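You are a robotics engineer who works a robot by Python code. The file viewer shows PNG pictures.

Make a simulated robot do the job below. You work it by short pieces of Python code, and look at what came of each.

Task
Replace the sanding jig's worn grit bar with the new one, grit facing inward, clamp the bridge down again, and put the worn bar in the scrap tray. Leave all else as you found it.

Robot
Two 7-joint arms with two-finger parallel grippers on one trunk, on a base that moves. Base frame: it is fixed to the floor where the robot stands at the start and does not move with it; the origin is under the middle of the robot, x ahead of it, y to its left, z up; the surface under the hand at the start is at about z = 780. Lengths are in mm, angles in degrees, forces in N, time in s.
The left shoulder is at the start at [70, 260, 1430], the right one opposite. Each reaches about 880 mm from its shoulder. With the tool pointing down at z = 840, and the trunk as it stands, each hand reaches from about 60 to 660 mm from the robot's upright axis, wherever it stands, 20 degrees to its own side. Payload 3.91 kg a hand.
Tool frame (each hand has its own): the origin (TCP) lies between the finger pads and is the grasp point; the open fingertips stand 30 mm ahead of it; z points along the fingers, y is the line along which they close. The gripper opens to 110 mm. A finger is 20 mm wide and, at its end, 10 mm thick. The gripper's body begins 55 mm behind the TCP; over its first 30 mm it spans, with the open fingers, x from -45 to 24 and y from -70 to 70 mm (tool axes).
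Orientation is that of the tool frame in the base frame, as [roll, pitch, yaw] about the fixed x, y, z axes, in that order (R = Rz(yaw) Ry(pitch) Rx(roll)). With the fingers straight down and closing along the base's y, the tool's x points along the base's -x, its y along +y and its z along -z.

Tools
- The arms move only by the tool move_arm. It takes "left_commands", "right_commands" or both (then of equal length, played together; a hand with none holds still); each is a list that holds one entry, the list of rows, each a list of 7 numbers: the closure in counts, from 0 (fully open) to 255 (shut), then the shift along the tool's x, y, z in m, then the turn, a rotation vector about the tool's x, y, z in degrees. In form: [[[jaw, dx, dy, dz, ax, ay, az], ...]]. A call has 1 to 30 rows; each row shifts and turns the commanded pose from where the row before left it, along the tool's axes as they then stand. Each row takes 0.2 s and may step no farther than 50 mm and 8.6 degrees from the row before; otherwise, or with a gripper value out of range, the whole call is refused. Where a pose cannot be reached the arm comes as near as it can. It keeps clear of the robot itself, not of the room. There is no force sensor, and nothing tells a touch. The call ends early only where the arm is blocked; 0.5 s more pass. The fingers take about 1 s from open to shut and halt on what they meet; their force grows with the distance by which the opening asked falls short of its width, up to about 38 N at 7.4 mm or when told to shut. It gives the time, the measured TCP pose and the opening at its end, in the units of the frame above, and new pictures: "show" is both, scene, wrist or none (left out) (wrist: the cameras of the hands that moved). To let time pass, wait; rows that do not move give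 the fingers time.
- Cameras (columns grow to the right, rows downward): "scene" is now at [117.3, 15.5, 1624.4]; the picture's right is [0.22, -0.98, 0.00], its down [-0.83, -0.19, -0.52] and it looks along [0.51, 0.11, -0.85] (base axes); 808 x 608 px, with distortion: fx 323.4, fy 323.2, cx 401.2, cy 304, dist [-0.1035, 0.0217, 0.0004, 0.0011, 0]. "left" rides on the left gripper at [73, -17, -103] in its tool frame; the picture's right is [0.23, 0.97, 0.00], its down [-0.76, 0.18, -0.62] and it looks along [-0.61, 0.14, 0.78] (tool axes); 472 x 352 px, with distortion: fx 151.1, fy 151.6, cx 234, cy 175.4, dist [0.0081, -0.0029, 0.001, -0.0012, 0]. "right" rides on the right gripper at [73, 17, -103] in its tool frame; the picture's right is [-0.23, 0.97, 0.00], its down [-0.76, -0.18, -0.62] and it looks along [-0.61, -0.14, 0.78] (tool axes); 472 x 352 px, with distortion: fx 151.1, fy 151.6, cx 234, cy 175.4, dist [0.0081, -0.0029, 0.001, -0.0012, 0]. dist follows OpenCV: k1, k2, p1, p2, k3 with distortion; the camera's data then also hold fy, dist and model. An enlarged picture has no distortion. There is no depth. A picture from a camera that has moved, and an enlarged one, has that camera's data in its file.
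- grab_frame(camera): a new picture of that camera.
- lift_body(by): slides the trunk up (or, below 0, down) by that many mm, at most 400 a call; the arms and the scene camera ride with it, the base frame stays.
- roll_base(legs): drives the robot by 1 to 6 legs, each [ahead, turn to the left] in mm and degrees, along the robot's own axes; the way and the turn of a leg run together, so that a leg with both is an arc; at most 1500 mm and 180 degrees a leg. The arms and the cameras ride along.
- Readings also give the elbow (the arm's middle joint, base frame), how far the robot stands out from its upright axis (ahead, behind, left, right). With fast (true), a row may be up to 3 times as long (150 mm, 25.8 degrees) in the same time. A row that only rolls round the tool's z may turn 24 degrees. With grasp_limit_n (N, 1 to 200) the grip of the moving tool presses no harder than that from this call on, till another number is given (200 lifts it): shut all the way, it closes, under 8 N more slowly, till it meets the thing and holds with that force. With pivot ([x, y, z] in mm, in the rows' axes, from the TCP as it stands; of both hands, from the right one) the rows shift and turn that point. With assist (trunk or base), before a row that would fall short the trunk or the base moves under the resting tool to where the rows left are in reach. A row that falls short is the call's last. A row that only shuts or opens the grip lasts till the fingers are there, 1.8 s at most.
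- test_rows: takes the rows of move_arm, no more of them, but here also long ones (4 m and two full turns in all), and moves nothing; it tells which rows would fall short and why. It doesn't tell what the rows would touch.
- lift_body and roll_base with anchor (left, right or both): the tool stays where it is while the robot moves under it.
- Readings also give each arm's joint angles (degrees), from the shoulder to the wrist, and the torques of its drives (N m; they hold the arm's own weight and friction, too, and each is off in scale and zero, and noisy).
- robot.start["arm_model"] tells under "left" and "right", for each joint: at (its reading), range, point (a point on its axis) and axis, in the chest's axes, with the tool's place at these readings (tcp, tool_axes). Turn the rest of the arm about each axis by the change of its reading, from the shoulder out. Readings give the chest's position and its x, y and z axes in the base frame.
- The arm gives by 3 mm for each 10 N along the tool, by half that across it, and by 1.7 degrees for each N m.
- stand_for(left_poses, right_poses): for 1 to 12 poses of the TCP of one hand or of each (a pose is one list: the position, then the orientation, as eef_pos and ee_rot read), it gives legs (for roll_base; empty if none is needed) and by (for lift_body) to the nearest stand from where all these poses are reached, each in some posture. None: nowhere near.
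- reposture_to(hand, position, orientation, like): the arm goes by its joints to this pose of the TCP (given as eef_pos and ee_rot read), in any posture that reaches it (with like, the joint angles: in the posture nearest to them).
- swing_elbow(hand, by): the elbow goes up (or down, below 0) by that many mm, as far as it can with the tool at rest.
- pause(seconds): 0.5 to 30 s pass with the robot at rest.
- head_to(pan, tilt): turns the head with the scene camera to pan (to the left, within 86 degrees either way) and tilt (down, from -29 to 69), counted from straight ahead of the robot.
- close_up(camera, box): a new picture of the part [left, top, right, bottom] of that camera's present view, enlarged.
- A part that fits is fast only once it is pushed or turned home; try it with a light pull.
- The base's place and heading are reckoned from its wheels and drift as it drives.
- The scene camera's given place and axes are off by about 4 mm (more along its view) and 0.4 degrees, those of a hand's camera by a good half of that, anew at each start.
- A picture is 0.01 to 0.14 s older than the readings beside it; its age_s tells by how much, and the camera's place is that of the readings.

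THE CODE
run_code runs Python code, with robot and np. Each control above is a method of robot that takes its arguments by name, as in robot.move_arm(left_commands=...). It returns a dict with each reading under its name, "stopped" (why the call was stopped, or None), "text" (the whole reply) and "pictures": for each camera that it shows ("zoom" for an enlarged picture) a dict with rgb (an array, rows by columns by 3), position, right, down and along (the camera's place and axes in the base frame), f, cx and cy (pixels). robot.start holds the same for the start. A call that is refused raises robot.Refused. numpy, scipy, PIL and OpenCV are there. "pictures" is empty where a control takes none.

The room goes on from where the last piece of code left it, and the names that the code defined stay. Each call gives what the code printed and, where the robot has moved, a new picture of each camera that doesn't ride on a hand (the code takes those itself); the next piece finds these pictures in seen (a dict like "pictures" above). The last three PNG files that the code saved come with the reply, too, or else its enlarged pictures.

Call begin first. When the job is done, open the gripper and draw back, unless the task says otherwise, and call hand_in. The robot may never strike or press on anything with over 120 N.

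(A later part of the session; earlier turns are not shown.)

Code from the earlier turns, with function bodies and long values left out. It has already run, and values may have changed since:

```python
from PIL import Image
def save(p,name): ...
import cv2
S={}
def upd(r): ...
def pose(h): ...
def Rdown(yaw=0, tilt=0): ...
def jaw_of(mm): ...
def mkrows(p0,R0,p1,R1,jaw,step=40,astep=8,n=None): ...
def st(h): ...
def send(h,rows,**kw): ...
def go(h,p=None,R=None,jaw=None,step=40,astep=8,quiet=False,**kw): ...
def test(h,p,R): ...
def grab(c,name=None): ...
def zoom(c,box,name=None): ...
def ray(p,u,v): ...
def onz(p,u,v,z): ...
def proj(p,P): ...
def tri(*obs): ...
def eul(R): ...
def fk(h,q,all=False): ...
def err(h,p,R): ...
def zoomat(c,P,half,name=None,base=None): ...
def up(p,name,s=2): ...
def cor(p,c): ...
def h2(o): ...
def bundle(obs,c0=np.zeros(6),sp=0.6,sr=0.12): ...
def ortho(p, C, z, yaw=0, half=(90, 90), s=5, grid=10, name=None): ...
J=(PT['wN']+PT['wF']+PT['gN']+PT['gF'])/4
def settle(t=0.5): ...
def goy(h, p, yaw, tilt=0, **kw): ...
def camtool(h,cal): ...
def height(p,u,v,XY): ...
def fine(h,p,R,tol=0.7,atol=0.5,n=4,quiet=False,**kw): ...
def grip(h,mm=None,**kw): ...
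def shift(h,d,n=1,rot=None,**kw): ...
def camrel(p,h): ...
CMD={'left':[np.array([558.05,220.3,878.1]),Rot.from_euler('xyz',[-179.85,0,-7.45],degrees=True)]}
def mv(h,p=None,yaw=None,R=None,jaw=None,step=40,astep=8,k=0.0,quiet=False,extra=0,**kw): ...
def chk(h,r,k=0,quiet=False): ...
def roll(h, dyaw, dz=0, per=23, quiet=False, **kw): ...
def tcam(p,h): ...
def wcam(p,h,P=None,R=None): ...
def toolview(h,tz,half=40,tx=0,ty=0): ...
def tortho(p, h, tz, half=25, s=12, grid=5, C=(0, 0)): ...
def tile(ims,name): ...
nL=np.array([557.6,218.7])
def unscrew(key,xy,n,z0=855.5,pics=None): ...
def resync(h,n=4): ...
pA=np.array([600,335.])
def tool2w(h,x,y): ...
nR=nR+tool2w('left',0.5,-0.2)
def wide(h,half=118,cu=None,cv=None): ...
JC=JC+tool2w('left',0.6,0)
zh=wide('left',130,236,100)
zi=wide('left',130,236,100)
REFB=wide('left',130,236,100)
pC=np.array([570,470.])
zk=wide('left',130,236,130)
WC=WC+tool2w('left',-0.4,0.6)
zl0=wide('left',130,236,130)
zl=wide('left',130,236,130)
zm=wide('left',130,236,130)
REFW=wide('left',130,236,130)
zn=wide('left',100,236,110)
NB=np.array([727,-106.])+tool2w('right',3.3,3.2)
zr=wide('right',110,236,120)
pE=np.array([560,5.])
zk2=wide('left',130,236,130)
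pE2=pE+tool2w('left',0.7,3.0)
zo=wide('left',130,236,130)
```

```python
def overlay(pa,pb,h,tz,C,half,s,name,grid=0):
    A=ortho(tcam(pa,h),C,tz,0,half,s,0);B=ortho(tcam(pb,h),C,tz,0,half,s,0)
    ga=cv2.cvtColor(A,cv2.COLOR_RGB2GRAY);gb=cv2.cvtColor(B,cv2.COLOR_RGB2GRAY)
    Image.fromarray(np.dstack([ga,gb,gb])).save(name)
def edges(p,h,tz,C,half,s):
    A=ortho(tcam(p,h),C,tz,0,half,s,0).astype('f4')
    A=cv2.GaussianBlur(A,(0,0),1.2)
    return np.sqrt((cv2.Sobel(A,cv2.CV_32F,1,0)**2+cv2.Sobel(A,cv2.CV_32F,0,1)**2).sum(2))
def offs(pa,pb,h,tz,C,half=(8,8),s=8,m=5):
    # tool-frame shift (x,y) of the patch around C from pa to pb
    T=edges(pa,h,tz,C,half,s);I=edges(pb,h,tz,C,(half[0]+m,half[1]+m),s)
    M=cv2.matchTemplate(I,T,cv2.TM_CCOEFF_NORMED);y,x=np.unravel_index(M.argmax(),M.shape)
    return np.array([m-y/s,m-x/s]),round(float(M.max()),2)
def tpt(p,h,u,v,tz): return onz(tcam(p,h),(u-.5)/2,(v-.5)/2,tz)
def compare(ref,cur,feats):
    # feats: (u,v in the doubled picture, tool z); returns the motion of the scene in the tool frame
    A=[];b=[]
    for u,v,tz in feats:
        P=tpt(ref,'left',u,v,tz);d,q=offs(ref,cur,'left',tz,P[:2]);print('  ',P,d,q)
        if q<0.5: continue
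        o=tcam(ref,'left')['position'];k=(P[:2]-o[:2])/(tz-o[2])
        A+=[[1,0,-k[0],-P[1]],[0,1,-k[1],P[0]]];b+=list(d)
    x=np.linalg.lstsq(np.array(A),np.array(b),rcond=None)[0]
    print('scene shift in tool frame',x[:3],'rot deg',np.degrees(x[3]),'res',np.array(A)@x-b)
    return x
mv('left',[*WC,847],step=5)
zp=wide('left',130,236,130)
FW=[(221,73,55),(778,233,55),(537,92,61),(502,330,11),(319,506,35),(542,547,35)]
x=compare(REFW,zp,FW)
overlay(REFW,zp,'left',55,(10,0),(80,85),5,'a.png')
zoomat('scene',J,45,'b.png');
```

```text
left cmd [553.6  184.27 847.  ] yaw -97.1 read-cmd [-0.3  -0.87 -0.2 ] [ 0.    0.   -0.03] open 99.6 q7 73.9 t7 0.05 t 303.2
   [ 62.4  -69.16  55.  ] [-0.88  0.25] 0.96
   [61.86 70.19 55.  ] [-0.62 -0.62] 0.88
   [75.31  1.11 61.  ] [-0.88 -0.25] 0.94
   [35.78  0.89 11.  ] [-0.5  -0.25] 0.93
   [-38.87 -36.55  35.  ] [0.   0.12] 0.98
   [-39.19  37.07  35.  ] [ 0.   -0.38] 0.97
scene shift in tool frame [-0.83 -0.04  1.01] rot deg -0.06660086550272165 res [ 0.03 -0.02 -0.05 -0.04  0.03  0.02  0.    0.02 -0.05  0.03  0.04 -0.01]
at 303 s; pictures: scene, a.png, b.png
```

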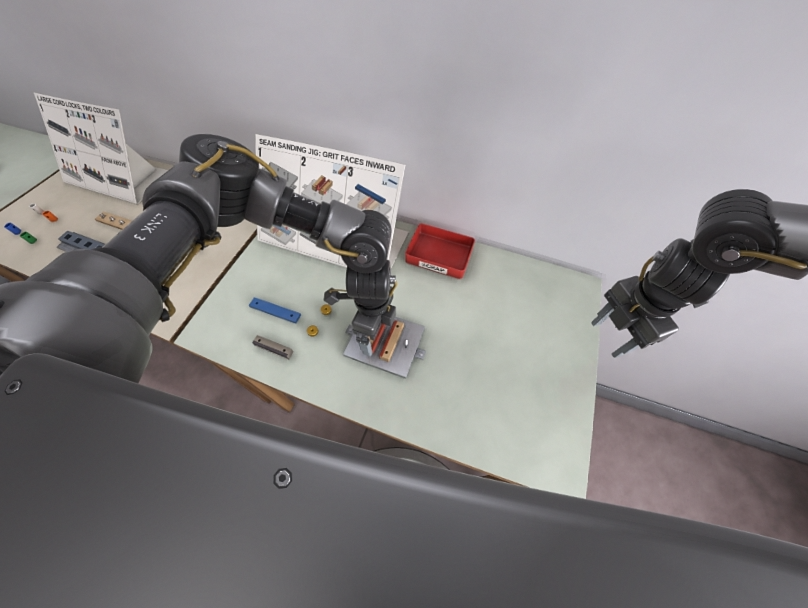

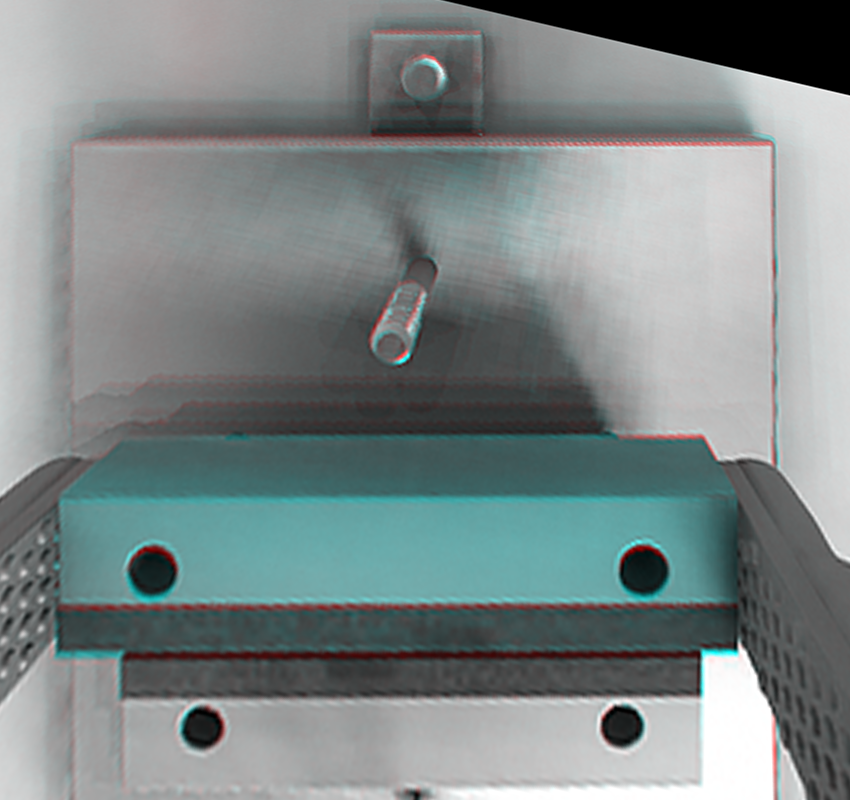

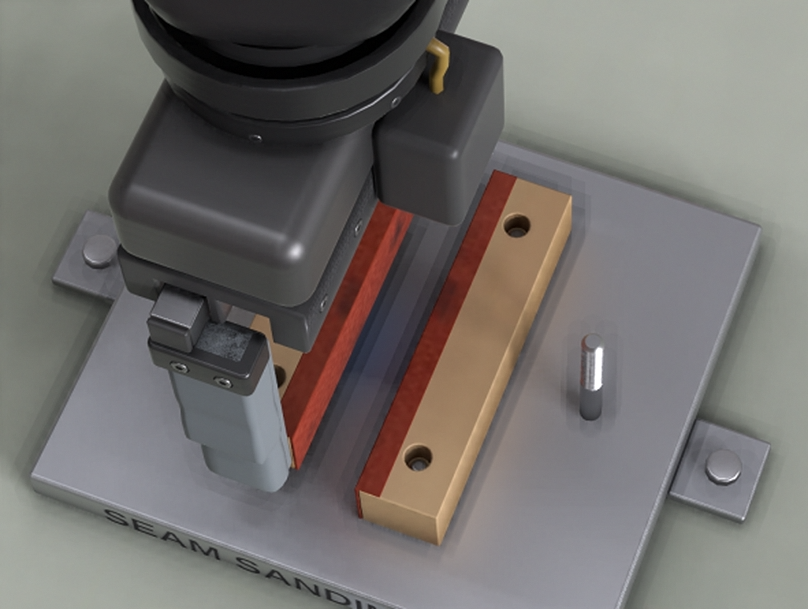

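```python
WC2=WC+tool2w('left',-1.0,0)
mv('left',[*WC2,844],step=1.5)
mv('left',[*WC2,836],step=1.5);print(S['left_joint torques'])
zq=wide('left',130,236,130)
FM=[(196,73,41),(806,250,41),(544,95,47),(309,537,21),(548,579,21)]
x=compare(zm,zq,FM)
Image.fromarray(np.vstack([ortho(tcam(z,'left'),(0,0),15.5,0,(22,65),7,5) for z in (zo,zq)])).save('b.png')
```

```text
left cmd [553.47 183.28 844.  ] yaw -97.1 read-cmd [ 1.23 -0.38 -0.  ] [-0.01 -0.1  -0.03] open 99.6 q7 73.7 t7 0.09 t 303.9
left cmd [553.47 183.28 836.  ] yaw -97.1 read-cmd [ 0.13 -2.58  4.8 ] [-0.16 -0.48 -0.03] open 99.6 q7 73.3 t7 0.18 t 305.3
[14.78, -0.88, 4.28, -0.88, 0.01, 0.27, 0.18]
   [ 62.23 -69.39  41.  ] [2.75 2.88] 0.58
   [61.12 71.21 41.  ] [ 2.88 -5.  ] 0.49
   [75.    1.28 47.  ] [ 2.   -1.38] 0.87
   [-39.76 -36.54  21.  ] [-4.5   0.62] 0.38
   [-40.11  37.73  21.  ] [-4.62 -1.25] 0.38
scene shift in tool frame [ 2.09 -0.35  8.72] rot deg -0.01755613778829125 res [-0.  0. -0. -0.]
at 305 s; pictures: scene, b.png
```

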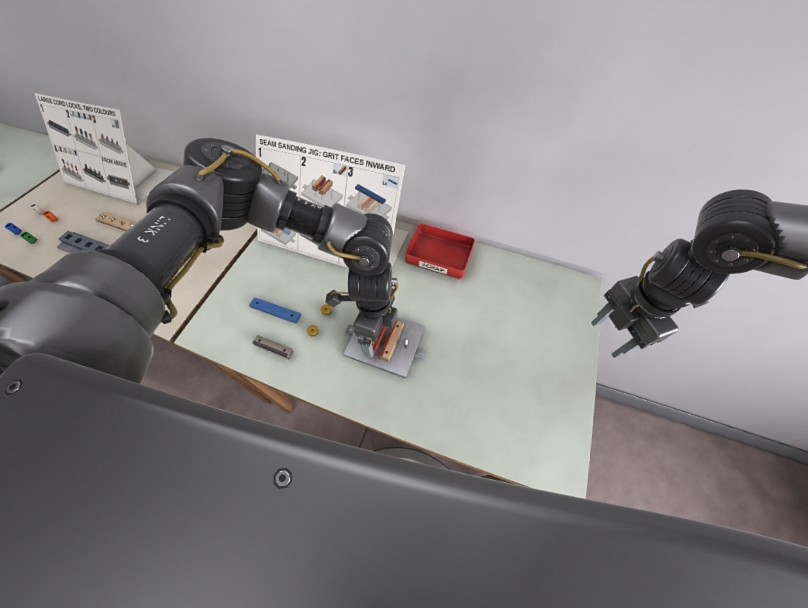

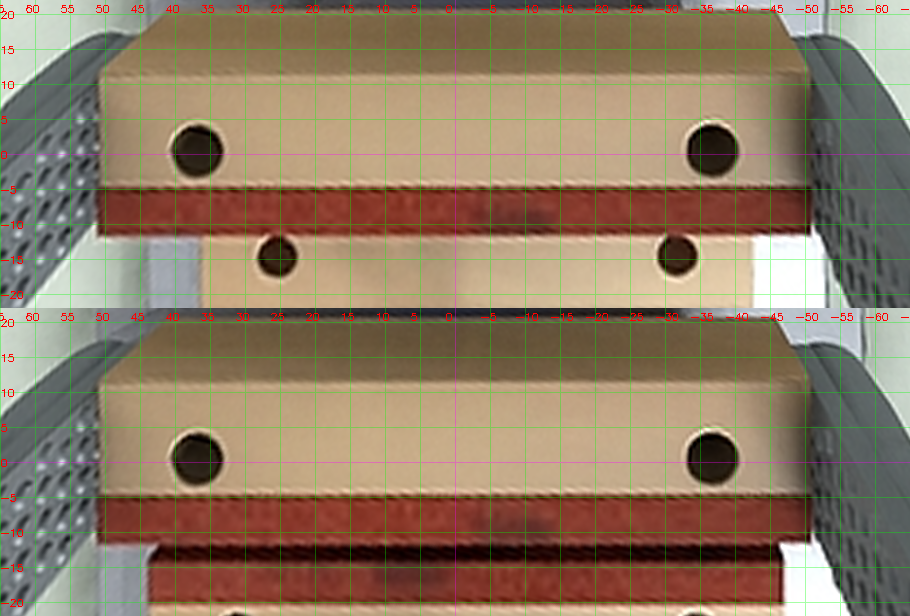

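```python
mv('left',[*WC2,845],step=2);print(S['left_joint torques'])
def compare(ref,cur,feats,dz=0,verbose=True):
    A=[];b=[]
    for u,v,tz in feats:
        P=tpt(ref,'left',u,v,tz);s=8;m=5;half=(7,7)
        T=edges(ref,'left',tz,P[:2],half,s);I=edges(cur,'left',tz+dz,P[:2],(half[0]+m,half[1]+m),s)
        M=cv2.matchTemplate(I,T,cv2.TM_CCOEFF_NORMED);y,x=np.unravel_index(M.argmax(),M.shape)
        d=np.array([m-y/s,m-x/s]);q=float(M.max())
        if verbose: print('  ',P,d,round(q,2))
        if q<0.55: continue
        o=tcam(ref,'left')['position'];k=(P[:2]-o[:2])/(tz+dz-o[2])
        A+=[[1,0,-k[0],-P[1]],[0,1,-k[1],P[0]]];b+=list(d)
    x=np.linalg.lstsq(np.array(A),np.array(b),rcond=None)[0]
    print('scene shift in tool frame',x[:3]+[0,0,dz],'rot deg',round(np.degrees(x[3]),2),'maxres',np.abs(np.array(A)@x-b).max().round(2),'n',len(b)//2)
    return x[:3]+[0,0,dz],np.degrees(x[3])
zq2=wide('left',130,236,130)
FW=[(221,73,55),(778,233,55),(537,92,61),(502,330,11),(319,506,35),(542,547,35)]
print('zl0');compare(REFW,zl0,FW,-20,False)
print('zl');compare(REFW,zl,FW,-19,False)
print('zm');compare(REFW,zm,FW,-14,False)
print('zk');compare(REFW,zk,FW,3,False)
print('zn');xn,rn=compare(REFW,zn,FW[:4],43,True)
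print('stuck');compare(REFW,zq,FW,-6,False)
print('now');compare(REFW,zq2,FW,-2,False)
for tz in (83,84,85): print(tz,tpt(zn,'left',328,407,tz),tpt(zn,'left',593,469,tz))
print(tpt(zn,'left',337,389,98),tpt(zn,'left',590,450,98))
Image.fromarray(ortho(tcam(zn,'left'),(5,0),84,0,(15,50),9,5)).save('a.png')
```

```text
left cmd [553.47 183.28 845.  ] yaw -97.1 read-cmd [-0.77 -1.18  0.4 ] [-0.11 -0.09 -0.13] open 99.6 q7 74.1 t7 0.1 t 306.8
[22.34, 0.07, 8.25, -0.42, -0.16, -0.05, 0.1]
zl0
scene shift in tool frame [ -0.99   0.28 -20.64] rot deg 0.02 maxres 0.14 n 6
zl
scene shift in tool frame [ -0.78   0.1  -19.64] rot deg -0.04 maxres 0.09 n 6
zm
scene shift in tool frame [ -0.26   0.1  -14.73] rot deg -0.07 maxres 0.09 n 6
zk
scene shift in tool frame [-1.12  0.51  3.3 ] rot deg 0.02 maxres 0.04 n 6
zn
   [ 62.4  -69.16  55.  ] [1.75 1.25] 0.95
   [61.86 70.19 55.  ] [ 1.75 -0.12] 0.79
   [75.31  1.11 61.  ] [1.62 0.62] 0.94
   [35.78  0.89 11.  ] [2.12 0.5 ] 0.8
scene shift in tool frame [ 1.64  0.73 44.99] rot deg 0.01 maxres 0.05 n 4
stuck
scene shift in tool frame [ 2.08 -0.38 -5.08] rot deg -0.16 maxres 0.18 n 6
now
scene shift in tool frame [ 0.92  1.11 -0.  ] rot deg -0.04 maxres 0.16 n 6
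83 [  3.71 -35.54  83.  ] [ 3.37 36.93 83.  ]
84 [  3.33 -35.64  84.  ] [ 2.99 37.22 84.  ]
85 [  2.95 -35.75  85.  ] [ 2.61 37.5  85.  ]
[  3.57 -35.27  98.  ] [ 3.01 38.39 98.  ]
at 307 s; pictures: scene, a.png
```

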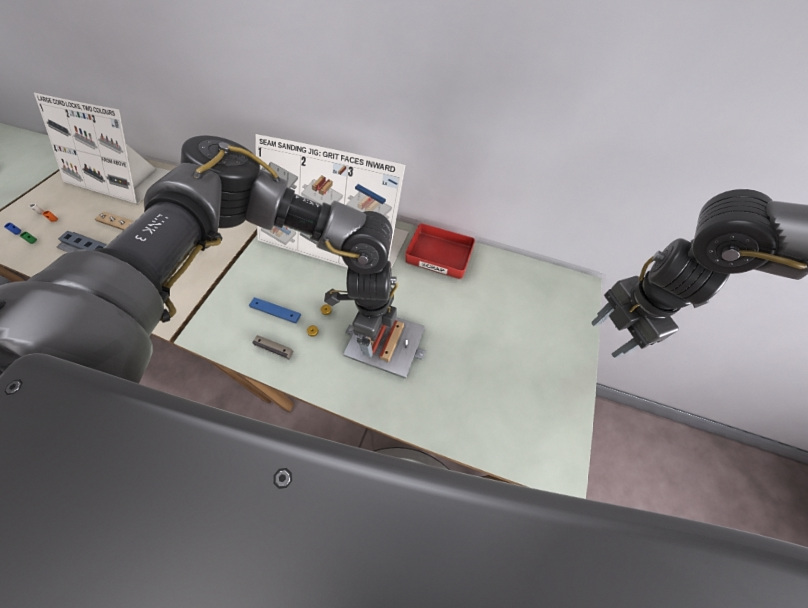

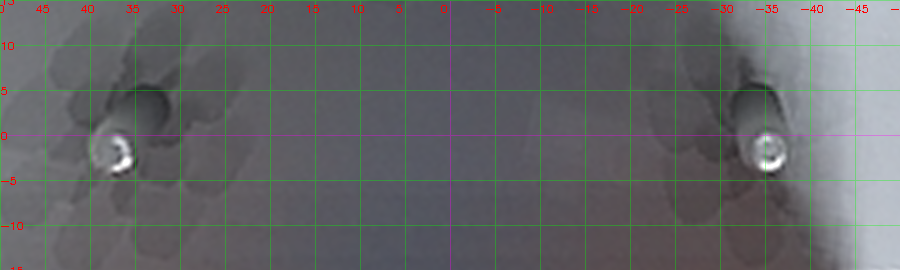

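```python
def servo(ref,feats,target,z,zref,view,n=4,tol=0.45,rtarget=None):
    # target: wanted scene shift (x,y) against ref; z: commanded height
    for i in range(n):
        cur=view();x,r=compare(ref,cur,feats,CMD['left'][0][2]-zref,False)
        d=x[:2]-np.array(target)
        if np.linalg.norm(d)<tol and abs(CMD['left'][0][2]-z)<0.01: break
        mv('left',[*(CMD['left'][0][:2]+tool2w('left',*(d*0.8))),z],step=1.5,quiet=True)
    return cur,x,r
vW=lambda:wide('left',130,236,130)
cur,x,r=servo(REFW,FW,(-0.5,0),843,845,vW,5)
p=CMD['left'][0]
mv('left',[p[0],p[1],838],step=1);print(S['left_joint torques'])
x,r=compare(REFW,vW(),FW,-7,False)
```

```text
scene shift in tool frame [0.89 1.15 0.12] rot deg -0.07 maxres 0.12 n 6
scene shift in tool frame [-1.25 -0.93 -1.66] rot deg -0.06 maxres 0.13 n 6
scene shift in tool frame [-0.9  -0.15 -1.82] rot deg -0.07 maxres 0.05 n 6
left cmd [553.71 183.77 838.  ] yaw -97.1 read-cmd [-0.91  0.93  1.4 ] [-0.24 -0.27 -0.02] open 99.6 q7 73.2 t7 0.11 t 309.0
[20.65, -0.74, 7.45, -0.03, -0.05, 0.22, 0.11]
scene shift in tool frame [-0.12  0.13 -6.35] rot deg -0.02 maxres 0.08 n 6
at 309 s; pictures: scene, 397_zoom.png, 399_zoom.png, 401_zoom.png
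```

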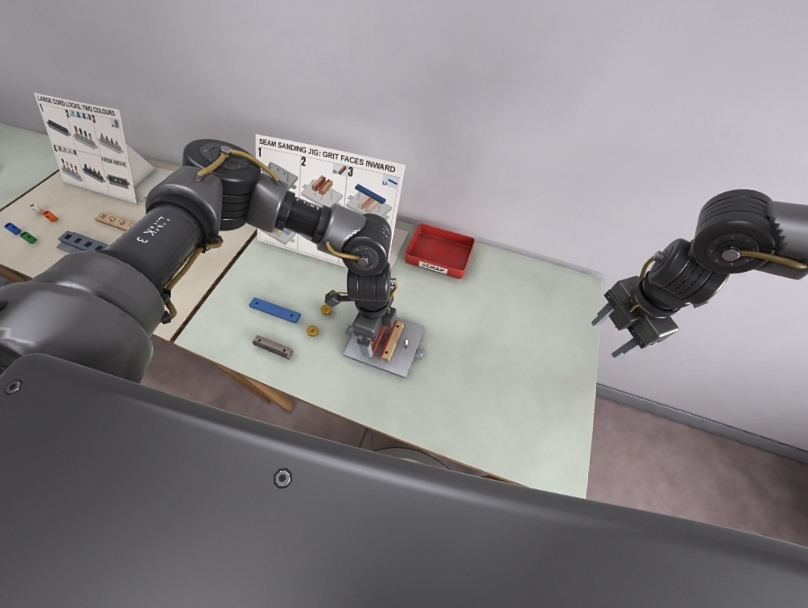

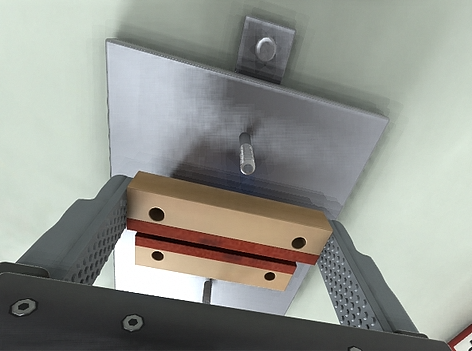

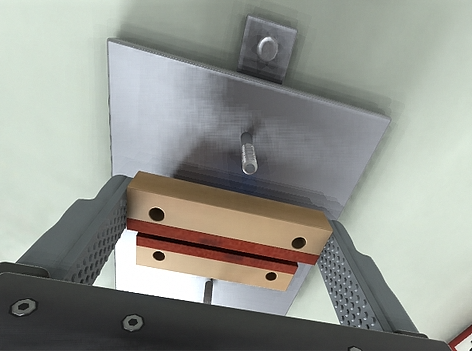

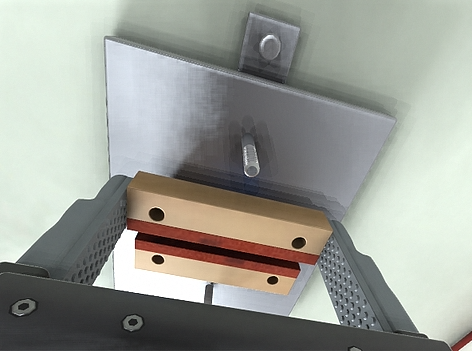

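```python
def lower(ref,feats,zref,view,zs,target,lag=2.2):
    for z in zs:
        p=CMD['left'][0];mv('left',[p[0],p[1],z],step=1.2,quiet=True)
        cur=view();x,r=compare(ref,cur,feats,z-zref,False);print('  z',z,'lag',round(x[2]-(z-zref),2),S['left_joint torques'])
        if x[2]-(z-zref)>lag: print('held up');return cur,False
    return cur,True
cur,ok=lower(REFW,FW,845,vW,[835,831,827.5,825.3],(-0.5,0))
up(cur,'a.png');zoomat('scene',J,45,'b.png');
```

```text
scene shift in tool frame [  0.38   0.06 -10.  ] rot deg -0.09 maxres 0.12 n 6
  z 835 lag -0.0 [19.83, -0.33, 7.45, 0.22, 0.07, 0.39, -0.01]
scene shift in tool frame [ -0.29  -0.04 -14.33] rot deg -0.1 maxres 0.15 n 6
  z 831 lag -0.33 [21.71, -0.21, 7.84, -0.52, 0.05, -0.17, 0.09]
scene shift in tool frame [ -0.4   -0.88 -17.4 ] rot deg -0.09 maxres 0.13 n 6
  z 827.5 lag 0.1 [21.46, -1.02, 7.91, -0.59, 0.02, -0.05, 0.02]
scene shift in tool frame [  0.16  -0.14 -19.24] rot deg -0.11 maxres 0.08 n 6
  z 825.3 lag 0.46 [20.93, 0.05, 7.56, -0.13, 0.01, -0.07, 0.1]
at 312 s; pictures: scene, a.png, b.png
```

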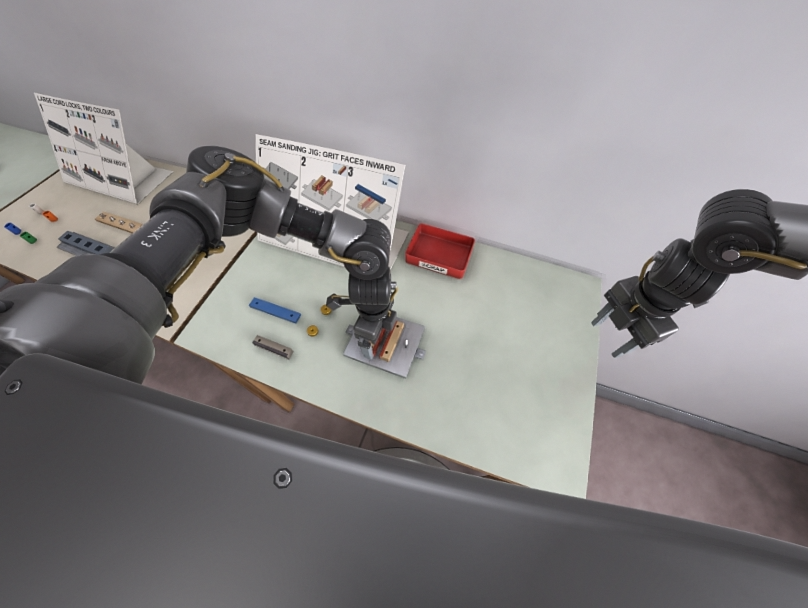

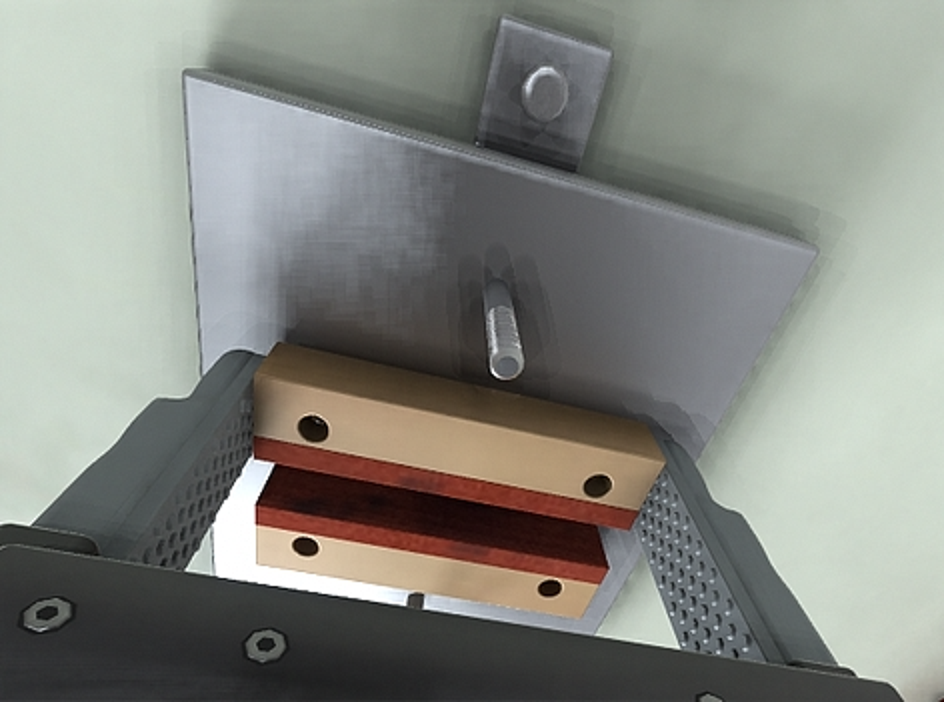

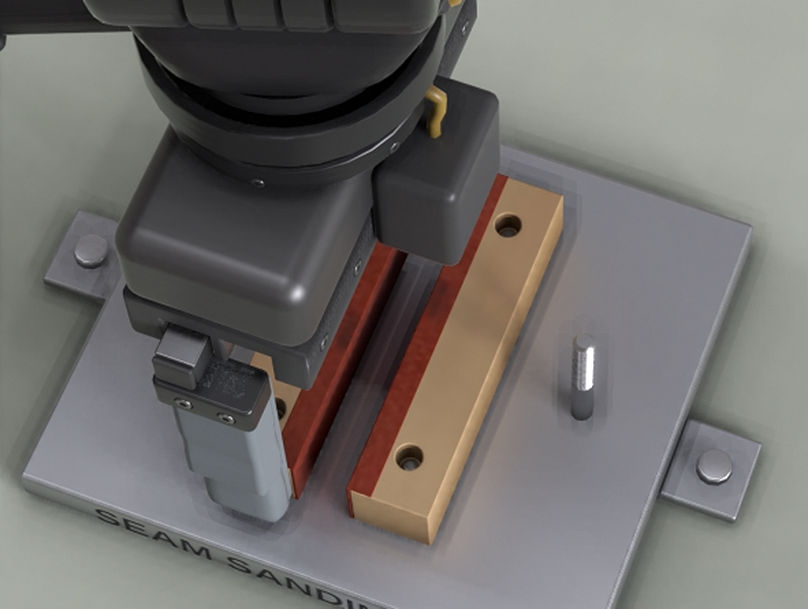

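```python
p=CMD['left'][0];mv('left',[p[0],p[1],824.3],step=1);compare(REFW,vW(),FW,-20,False);print(S['left_joint torques'])
mv('left',[p[0],p[1],825.3],step=1,quiet=True)
grip('left',110)
mv('left',[p[0],p[1],895],step=10)
mv('left',[*pC,890],-97.0,jaw=jaw_of(48),k=0.3)
zoomat('scene',J,45,'a.png')
mv('left',[*pC,830],step=15)
resync('left',4)
mv('left',[*pC,820],step=6)
vB=lambda:wide('left',130,236,100)
zj2=vB()
tile([ortho(tcam(zh,'left'),(0,0),21.7,0,(80,25),6,5),ortho(tcam(zj2,'left'),(0,0),30,0,(80,25),6,5)],'c.png')
```

```text
left cmd [553.71 183.77 824.3 ] yaw -97.1 read-cmd [ 0.09 -1.47  3.3 ] [-0.06 -0.5  -0.03] open 99.6 q7 71.5 t7 -0.03 t 312.9
scene shift in tool frame [  0.17  -0.17 -19.36] rot deg -0.13 maxres 0.2 n 6
[19.11, -0.56, 6.71, -0.72, 0.28, -0.07, -0.03]
left cmd [553.71 183.77 895.  ] yaw -97.1 read-cmd [-1.81 -1.27  1.3 ] [-0.2   0.03 -0.02] open 110.0 q7 78.9 t7 0.05 t 316.0
left cmd [570. 470. 890.] yaw -97.0 read-cmd [ 0.3 -1.5 -2.2] [-0.24 -0.27 -0.2 ] open 48.1 q7 35.0 t7 0.11 t 318.2
left cmd [570. 470. 830.] yaw -97.0 read-cmd [-0.2 -1.   0.1] [-0.16 -0.19 -0.14] open 48.1 q7 32.4 t7 0.13 t 319.4
resync [-1.38  0.52 -0.12] [-0.12 -0.2  -0.14] sd [0.52 0.59 0.77]
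left cmd [570. 470. 820.] yaw -97.0 read-cmd [-0.8 -0.7  0.6] [-0.04  0.11 -0.  ] open 48.1 q7 31.7 t7 0.06 t 322.0
at 322 s; pictures: scene, a.png, c.png
```

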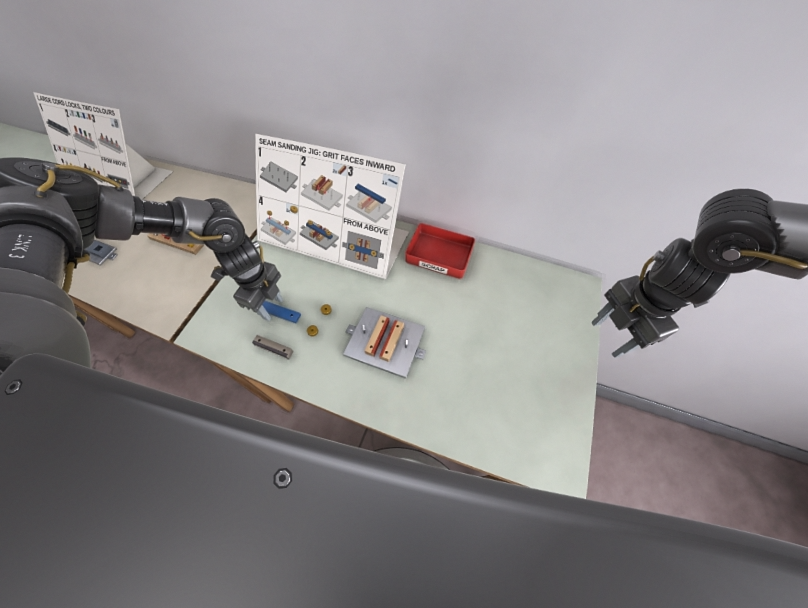

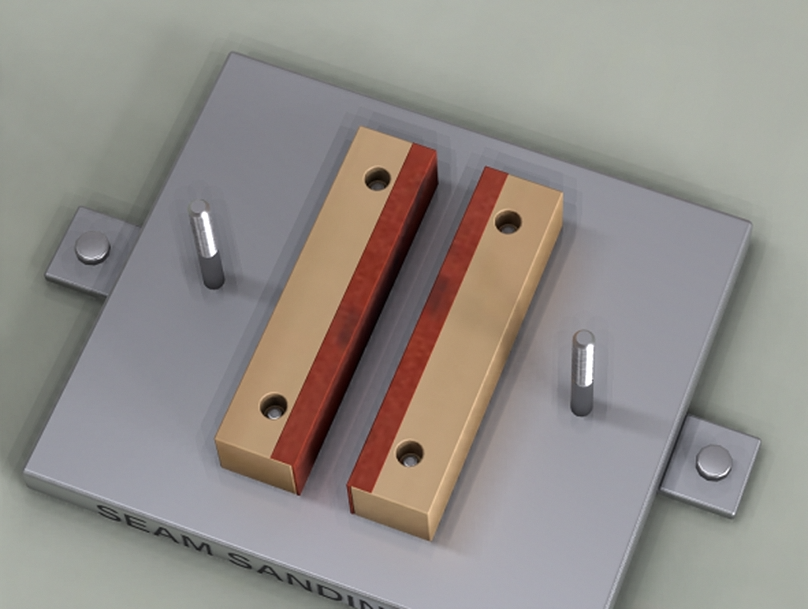

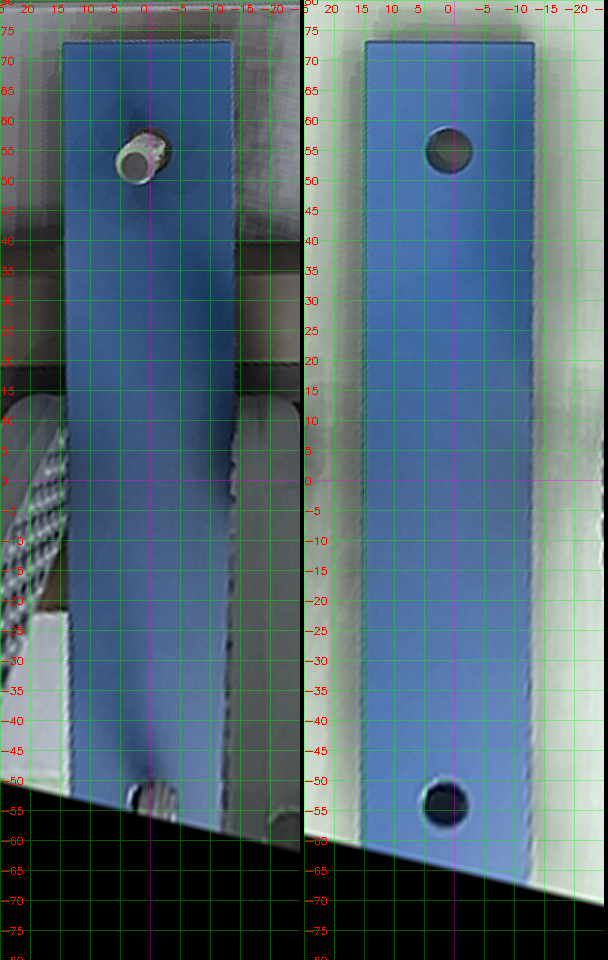

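```python
pC2=pC+tool2w('left',0,1.2)
mv('left',[*pC2,812],-96.5,step=3)
print(grip('left'))
mv('left',[*pC2,825],step=4)
mv('left',[*pC2,895],step=15)
mv('left',[*JC,895],-97.0,k=0.3)
mv('left',[*JC,875],step=8)
resync('left',4)
mv('left',[*JC,873],step=5)
zs1=vB();up(zs1,'a.png')
FB=[(254,78,77),(780,252,77),(552,104,83),(337,521,57),(351,401,57),(593,462,57),(250,608,77)]
print('seated');compare(REFB,zh,FB,-25,False);compare(REFB,zi,FB,-20,False)
print('now');compare(REFB,zs1,FB,4,True)
for C in [(55,0),(73,14),(73,-14),(-52,0)]: print(C,offs(REFB,zs1,'left',21.7,C,half=(5,5),m=3))
tile([ortho(tcam(z,'left'),(0,0),21.7,0,(80,25),6,5) for z in (REFB,zs1)],'c.png')
```

```text
left cmd [571.19 469.85 812.  ] yaw -96.5 read-cmd [-0.59 -1.05 -0.2 ] [-0.36  0.34  0.4 ] open 48.1 q7 32.1 t7 0.02 t 323.0
27.1
left cmd [571.19 469.85 825.  ] yaw -96.5 read-cmd [-0.99 -0.45 -0.5 ] [-0.23 -0.28  0.2 ] open 27.1 q7 32.7 t7 0.03 t 325.0
left cmd [571.19 469.85 895.  ] yaw -96.5 read-cmd [ 0.01 -0.65 -0.9 ] [-0.22 -0.18  0.2 ] open 27.1 q7 36.2 t7 0.07 t 326.4
left cmd [550.75 165.34 895.  ] yaw -97.0 read-cmd [ 1.15 -0.14  1.4 ] [-0.17  0.22  0.4 ] open 27.1 q7 81.3 t7 0.04 t 328.5
left cmd [550.75 165.34 875.  ] yaw -97.0 read-cmd [ 1.45  0.86 -0.2 ] [-0.11  0.25  0.18] open 27.1 q7 79.0 t7 0.02 t 329.5
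resync [ 1.62 -0.49  0.25] [-0.12  0.21  0.18] sd [0.58 0.27 0.52]
left cmd [550.75 165.34 873.  ] yaw -97.0 read-cmd [-0.35  0.26  0.6 ] [-0.01 -0.05  0.  ] open 27.1 q7 79.1 t7 0.11 t 332.0
seated
scene shift in tool frame [ -0.62  -0.29 -25.41] rot deg -0.06 maxres 0.1 n 7
scene shift in tool frame [ -1.09  -0.47 -21.  ] rot deg -0.0 maxres 0.28 n 7
now
   [ 82.28 -68.24  77.  ] [-0.62  1.75] 0.95
   [80.21 70.36 77.  ] [-0.25  2.38] 0.89
   [94.56  1.35 83.  ] [-0.5   1.88] 0.92
   [-17.01 -36.62  57.  ] [-1.  2.] 0.89
   [ 21.32 -36.12  57.  ] [-1.12  1.75] 0.94
   [20.23 36.33 57.  ] [-1.12  2.25] 0.93
   [-75.88 -70.18  77.  ] [-1.5  2. ] 0.97
scene shift in tool frame [-0.61  2.05  3.07] rot deg -0.11 maxres 0.29 n 7
(55, 0) (array([-0.12, -0.25]), 0.7)
(73, 14) (array([ 0.12, -0.38]), 0.82)
(73, -14) (array([ 0. , -0.5]), 0.69)
(-52, 0) (array([-0.5 ,  0.38]), 0.83)
at 332 s; pictures: scene, a.png, c.png
```

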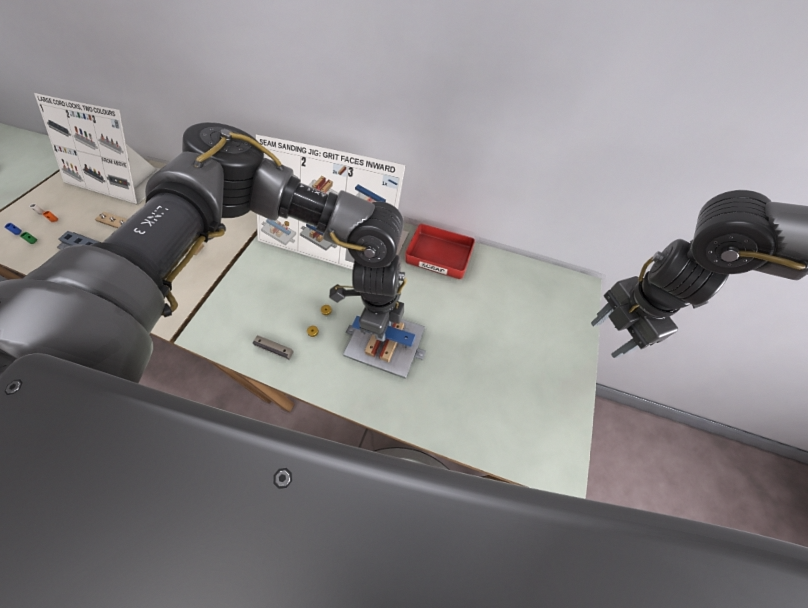

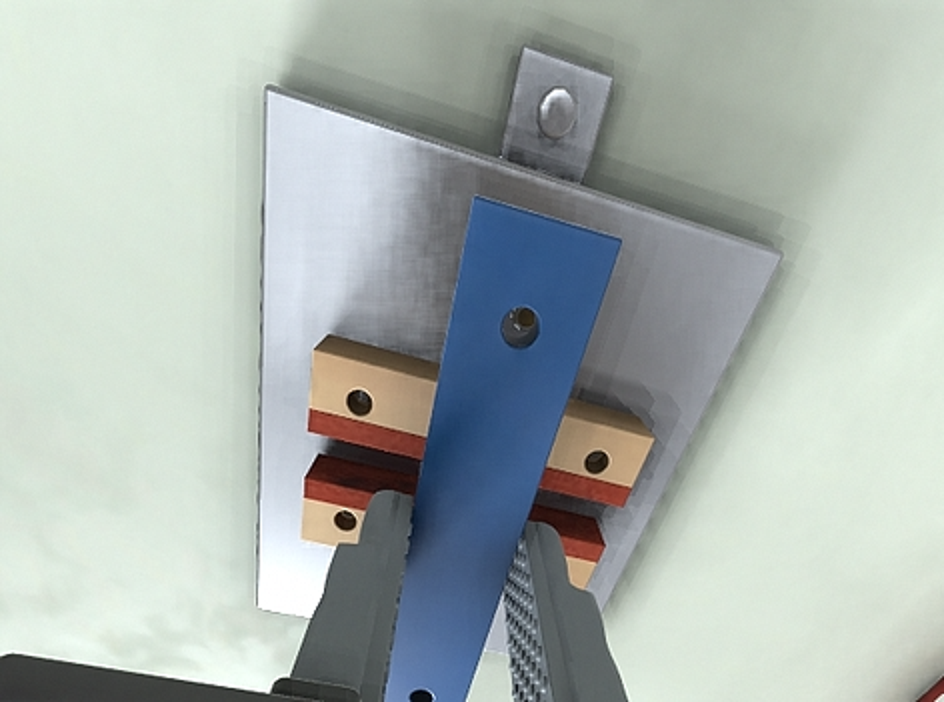

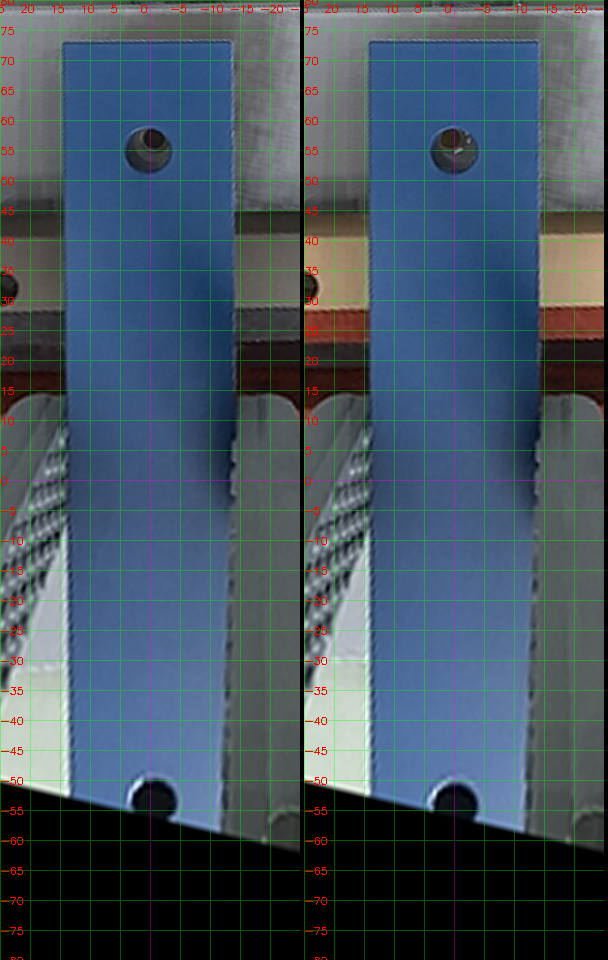

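```python
mv('left',None,-97.2,quiet=True)
cur,x,r=servo(REFB,FB,(-0.6,-0.2),870.5,870,vB,6,tol=0.5)
cur,ok=lower(REFB,FB,870,vB,[868,865,861,856,850,846,844.3],None,lag=2.0)
up(cur,'a.png');zoomat('scene',J,45,'b.png');
```

```text
scene shift in tool frame [-0.51  1.79  3.54] rot deg -0.77 maxres 0.36 n 7
scene shift in tool frame [-0.13 -0.59 -0.26] rot deg -0.66 maxres 0.24 n 7
scene shift in tool frame [ 0.06 -0.72  0.08] rot deg -0.69 maxres 0.26 n 7
scene shift in tool frame [-0.96 -0.63  0.7 ] rot deg -0.65 maxres 0.28 n 7
scene shift in tool frame [-0.63  0.01  0.2 ] rot deg -0.66 maxres 0.24 n 7
scene shift in tool frame [-1.39  1.   -1.87] rot deg -0.7 maxres 0.24 n 7
  z 868 lag 0.13 [21.65, -0.96, 8.5, -0.55, 0.05, 0.0, 0.02]
scene shift in tool frame [-1.22  0.21 -5.68] rot deg -0.7 maxres 0.33 n 7
  z 865 lag -0.68 [21.81, -0.64, 8.25, -0.55, 0.01, -0.13, 0.07]
scene shift in tool frame [-1.49 -0.22 -9.26] rot deg -0.65 maxres 0.25 n 7
  z 861 lag -0.26 [21.82, -0.61, 8.17, -0.44, -0.06, -0.15, 0.04]
scene shift in tool frame [ -1.42  -0.03 -14.63] rot deg -0.66 maxres 0.29 n 7
  z 856 lag -0.63 [22.08, -0.77, 8.21, -0.54, -0.01, -0.19, 0.1]
scene shift in tool frame [ -1.48  -0.3  -19.72] rot deg -0.7 maxres 0.2 n 7
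  z 850 lag 0.28 [21.79, 1.1, 7.64, -0.41, -0.54, -0.25, 0.03]
scene shift in tool frame [ -1.56   0.24 -23.96] rot deg -0.71 maxres 0.26 n 7
  z 846 lag 0.04 [21.86, -0.45, 8.02, -0.58, -0.11, -0.22, 0.1]
scene shift in tool frame [ -1.52  -0.28 -25.42] rot deg -0.67 maxres 0.25 n 7
  z 844.3 lag 0.28 [21.74, -0.98, 8.33, -0.44, -0.03, -0.04, 0.05]
at 342 s; pictures: scene, a.png, b.png
```

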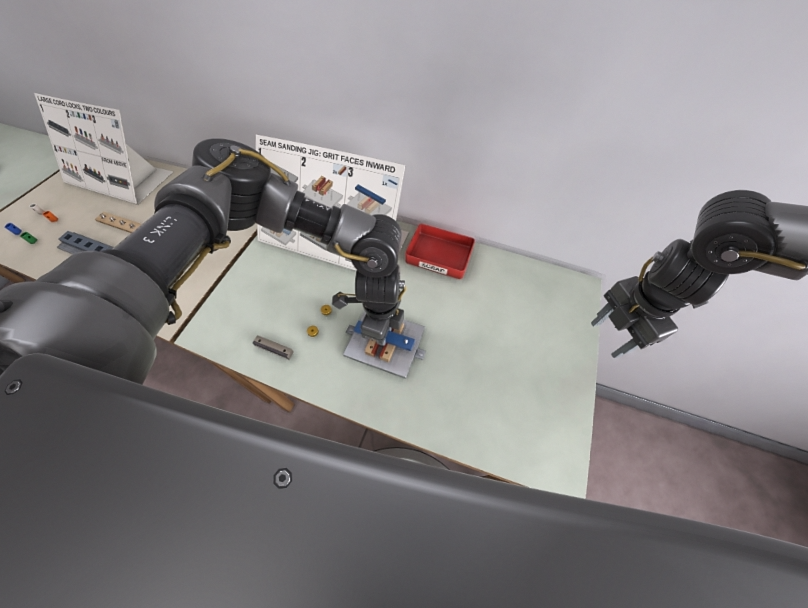

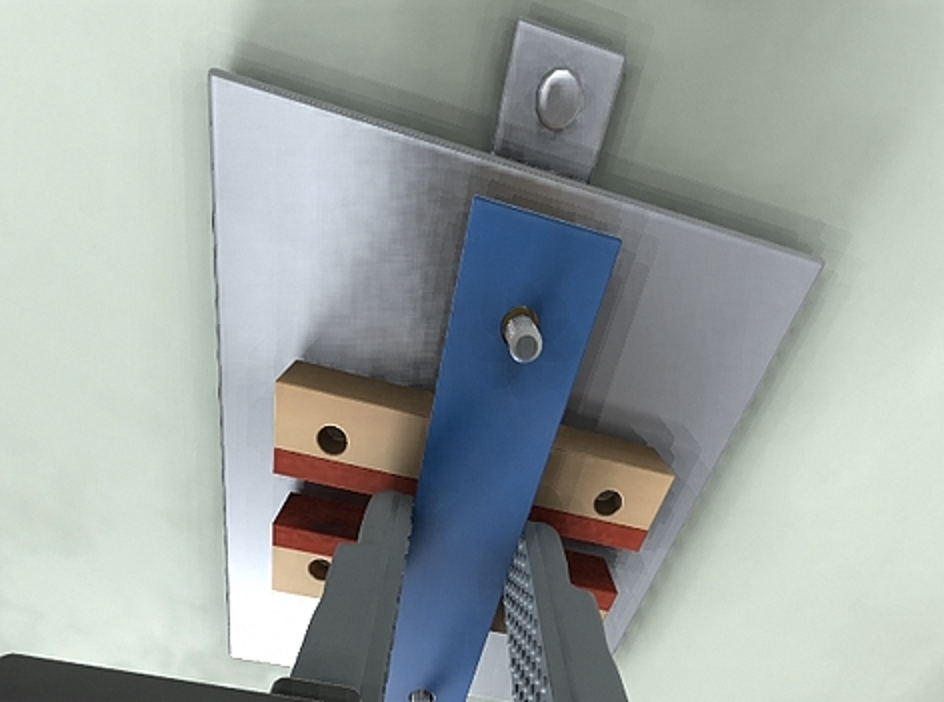

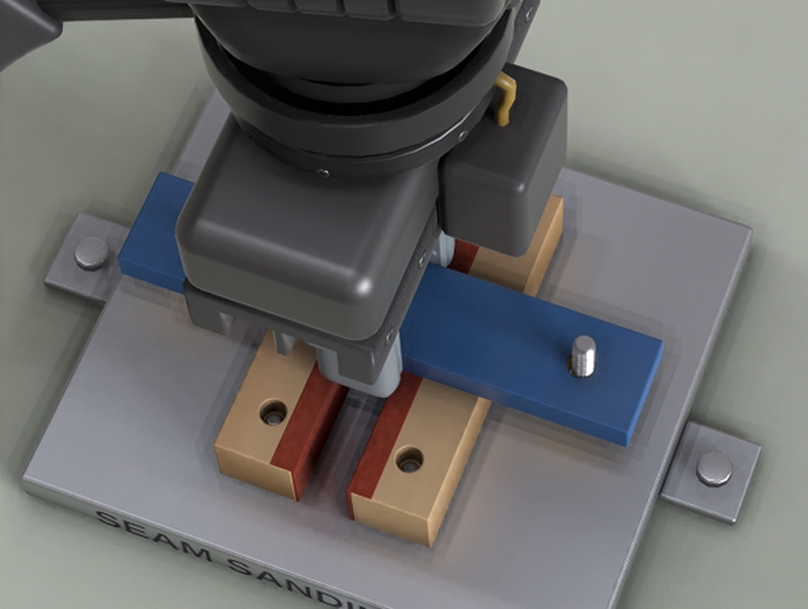

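```python
grip('left',48)
p=CMD['left'][0];mv('left',[p[0],p[1],875],step=10)
mv('left',[*nR,872],-97.8,jaw=jaw_of(42),extra=2)
vN=lambda:wide('left',120,236,105)
RR=vN();RRz=toolview('left',36,40);up(RR,'a.png');RRc=CMD['left'][0].copy()
mv('left',[*nL,872],-97.8,extra=2)
RL=vN();RLz=toolview('left',36,40);up(RL,'b.png');RLc=CMD['left'][0].copy()
tile([tortho(z,'left',36,12,16,2) for z in (RRz,RLz)],'c.png')
```

```text
left cmd [551.35 165.95 875.  ] yaw -97.2 read-cmd [-0.25  2.05  0.9 ] [-0.11 -0.09  0.  ] open 48.2 q7 79.2 t7 0.05 t 344.0
left cmd [543.14 110.79 872.  ] yaw -97.8 read-cmd [-0.74  1.11  1.  ] [ 0.18 -0.13  0.2 ] open 41.9 q7 83.6 t7 0.04 t 345.0
left cmd [557.6 218.7 872. ] yaw -97.8 read-cmd [-0.7 -0.7 -0.9] [ 0.27 -0.24  0.1 ] open 41.9 q7 72.7 t7 0.11 t 346.0
at 346 s; pictures: scene, a.png, b.png, c.png
```

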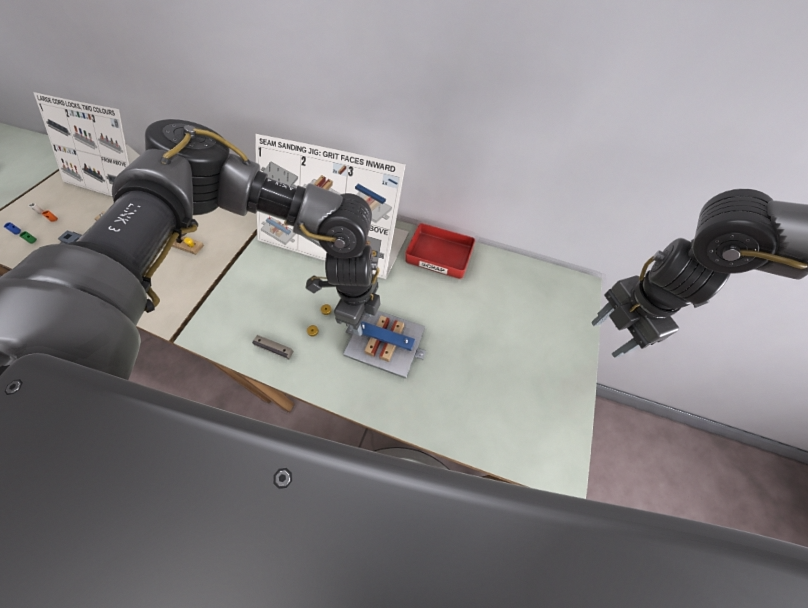

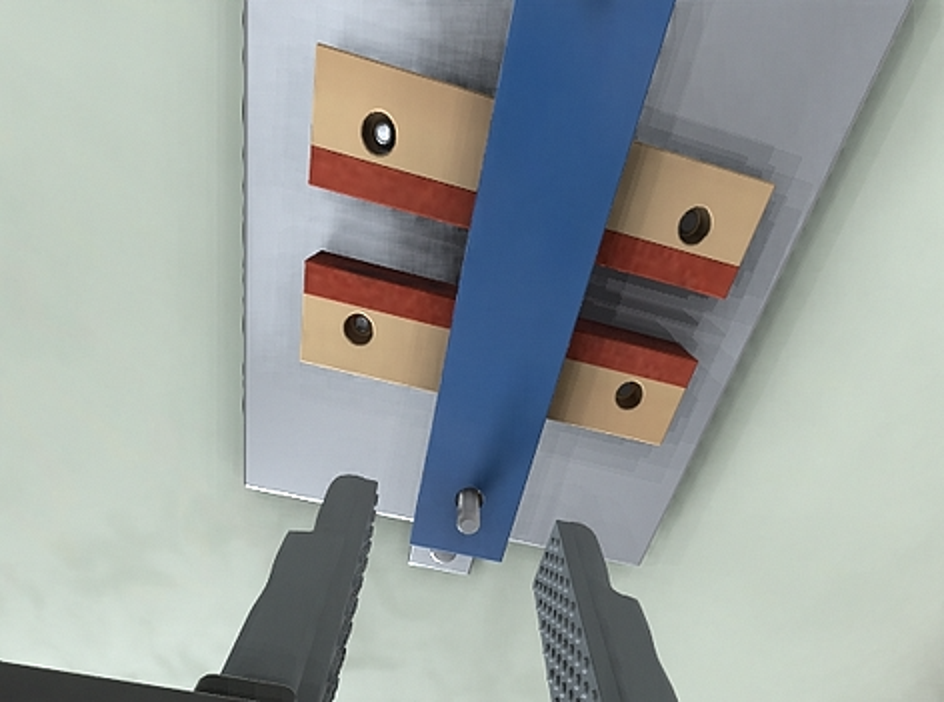

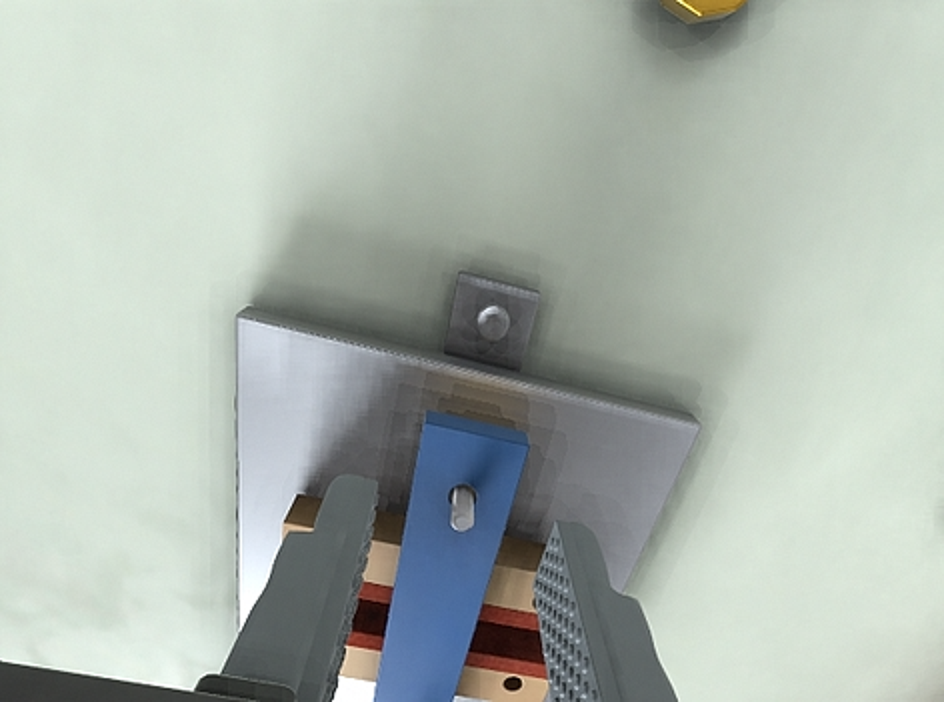

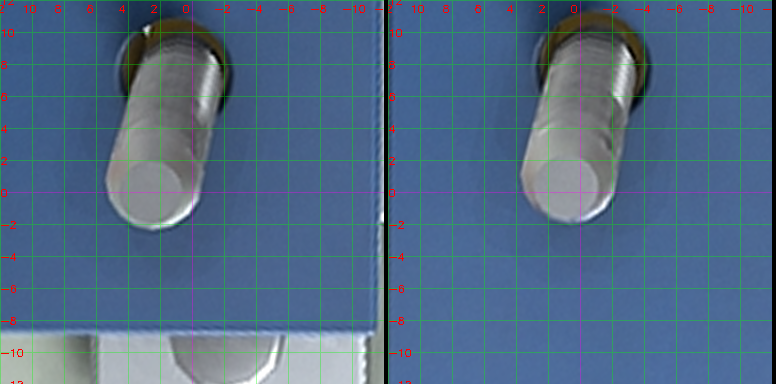

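```python
def span(p,a,b,tz): return np.linalg.norm(tpt(p,'left',*a,tz)-tpt(p,'left',*b,tz))
print(span(RR,(379,133),(694,225),60),span(RR,(358,328),(628,395),60),span(REFW,(319,506),(542,547),35),span(REFB,(351,401),(593,462),57))
print(span(RL,(238,317),(699,425),80),span(REFW,(221,73),(778,233),55),span(REFB,(254,78),(780,252),77))
FL=[(238,317,80),(699,425,80),(493,321,86),(460,274,89),(540,293,89),(284,523,60)]
FR=[(379,133,60),(694,225,60),(358,328,60),(628,395,60),(245,486,80),(318,44,60),(773,184,60)]
mv('left',[*nL,885],step=15,quiet=True)
mv('left',[*pA,880],-197.8,k=0.3)
mv('left',[*pA,828],step=15,k=0.3)
za=toolview('left',34,45)
tile([tortho(za,'left',34,20,12)],'a.png')
```

```text
71.92340769871447 71.99898549164311 73.61409290033727 72.46461385537889
138.48298139481201 139.3529874818734 138.62444307288544
left cmd [600. 335. 880.] yaw -197.8 read-cmd [-0.1  1.2 -0.3] [-0.1   0.03 -0.1 ] open 41.9 q7 -46.7 t7 0.13 t 349.7
left cmd [600. 335. 828.] yaw -197.8 read-cmd [-0.1 -1.3  3.1] [-0.13  0.15  0.13] open 41.9 q7 -50.2 t7 0.08 t 350.9
at 351 s; pictures: scene, a.png
```

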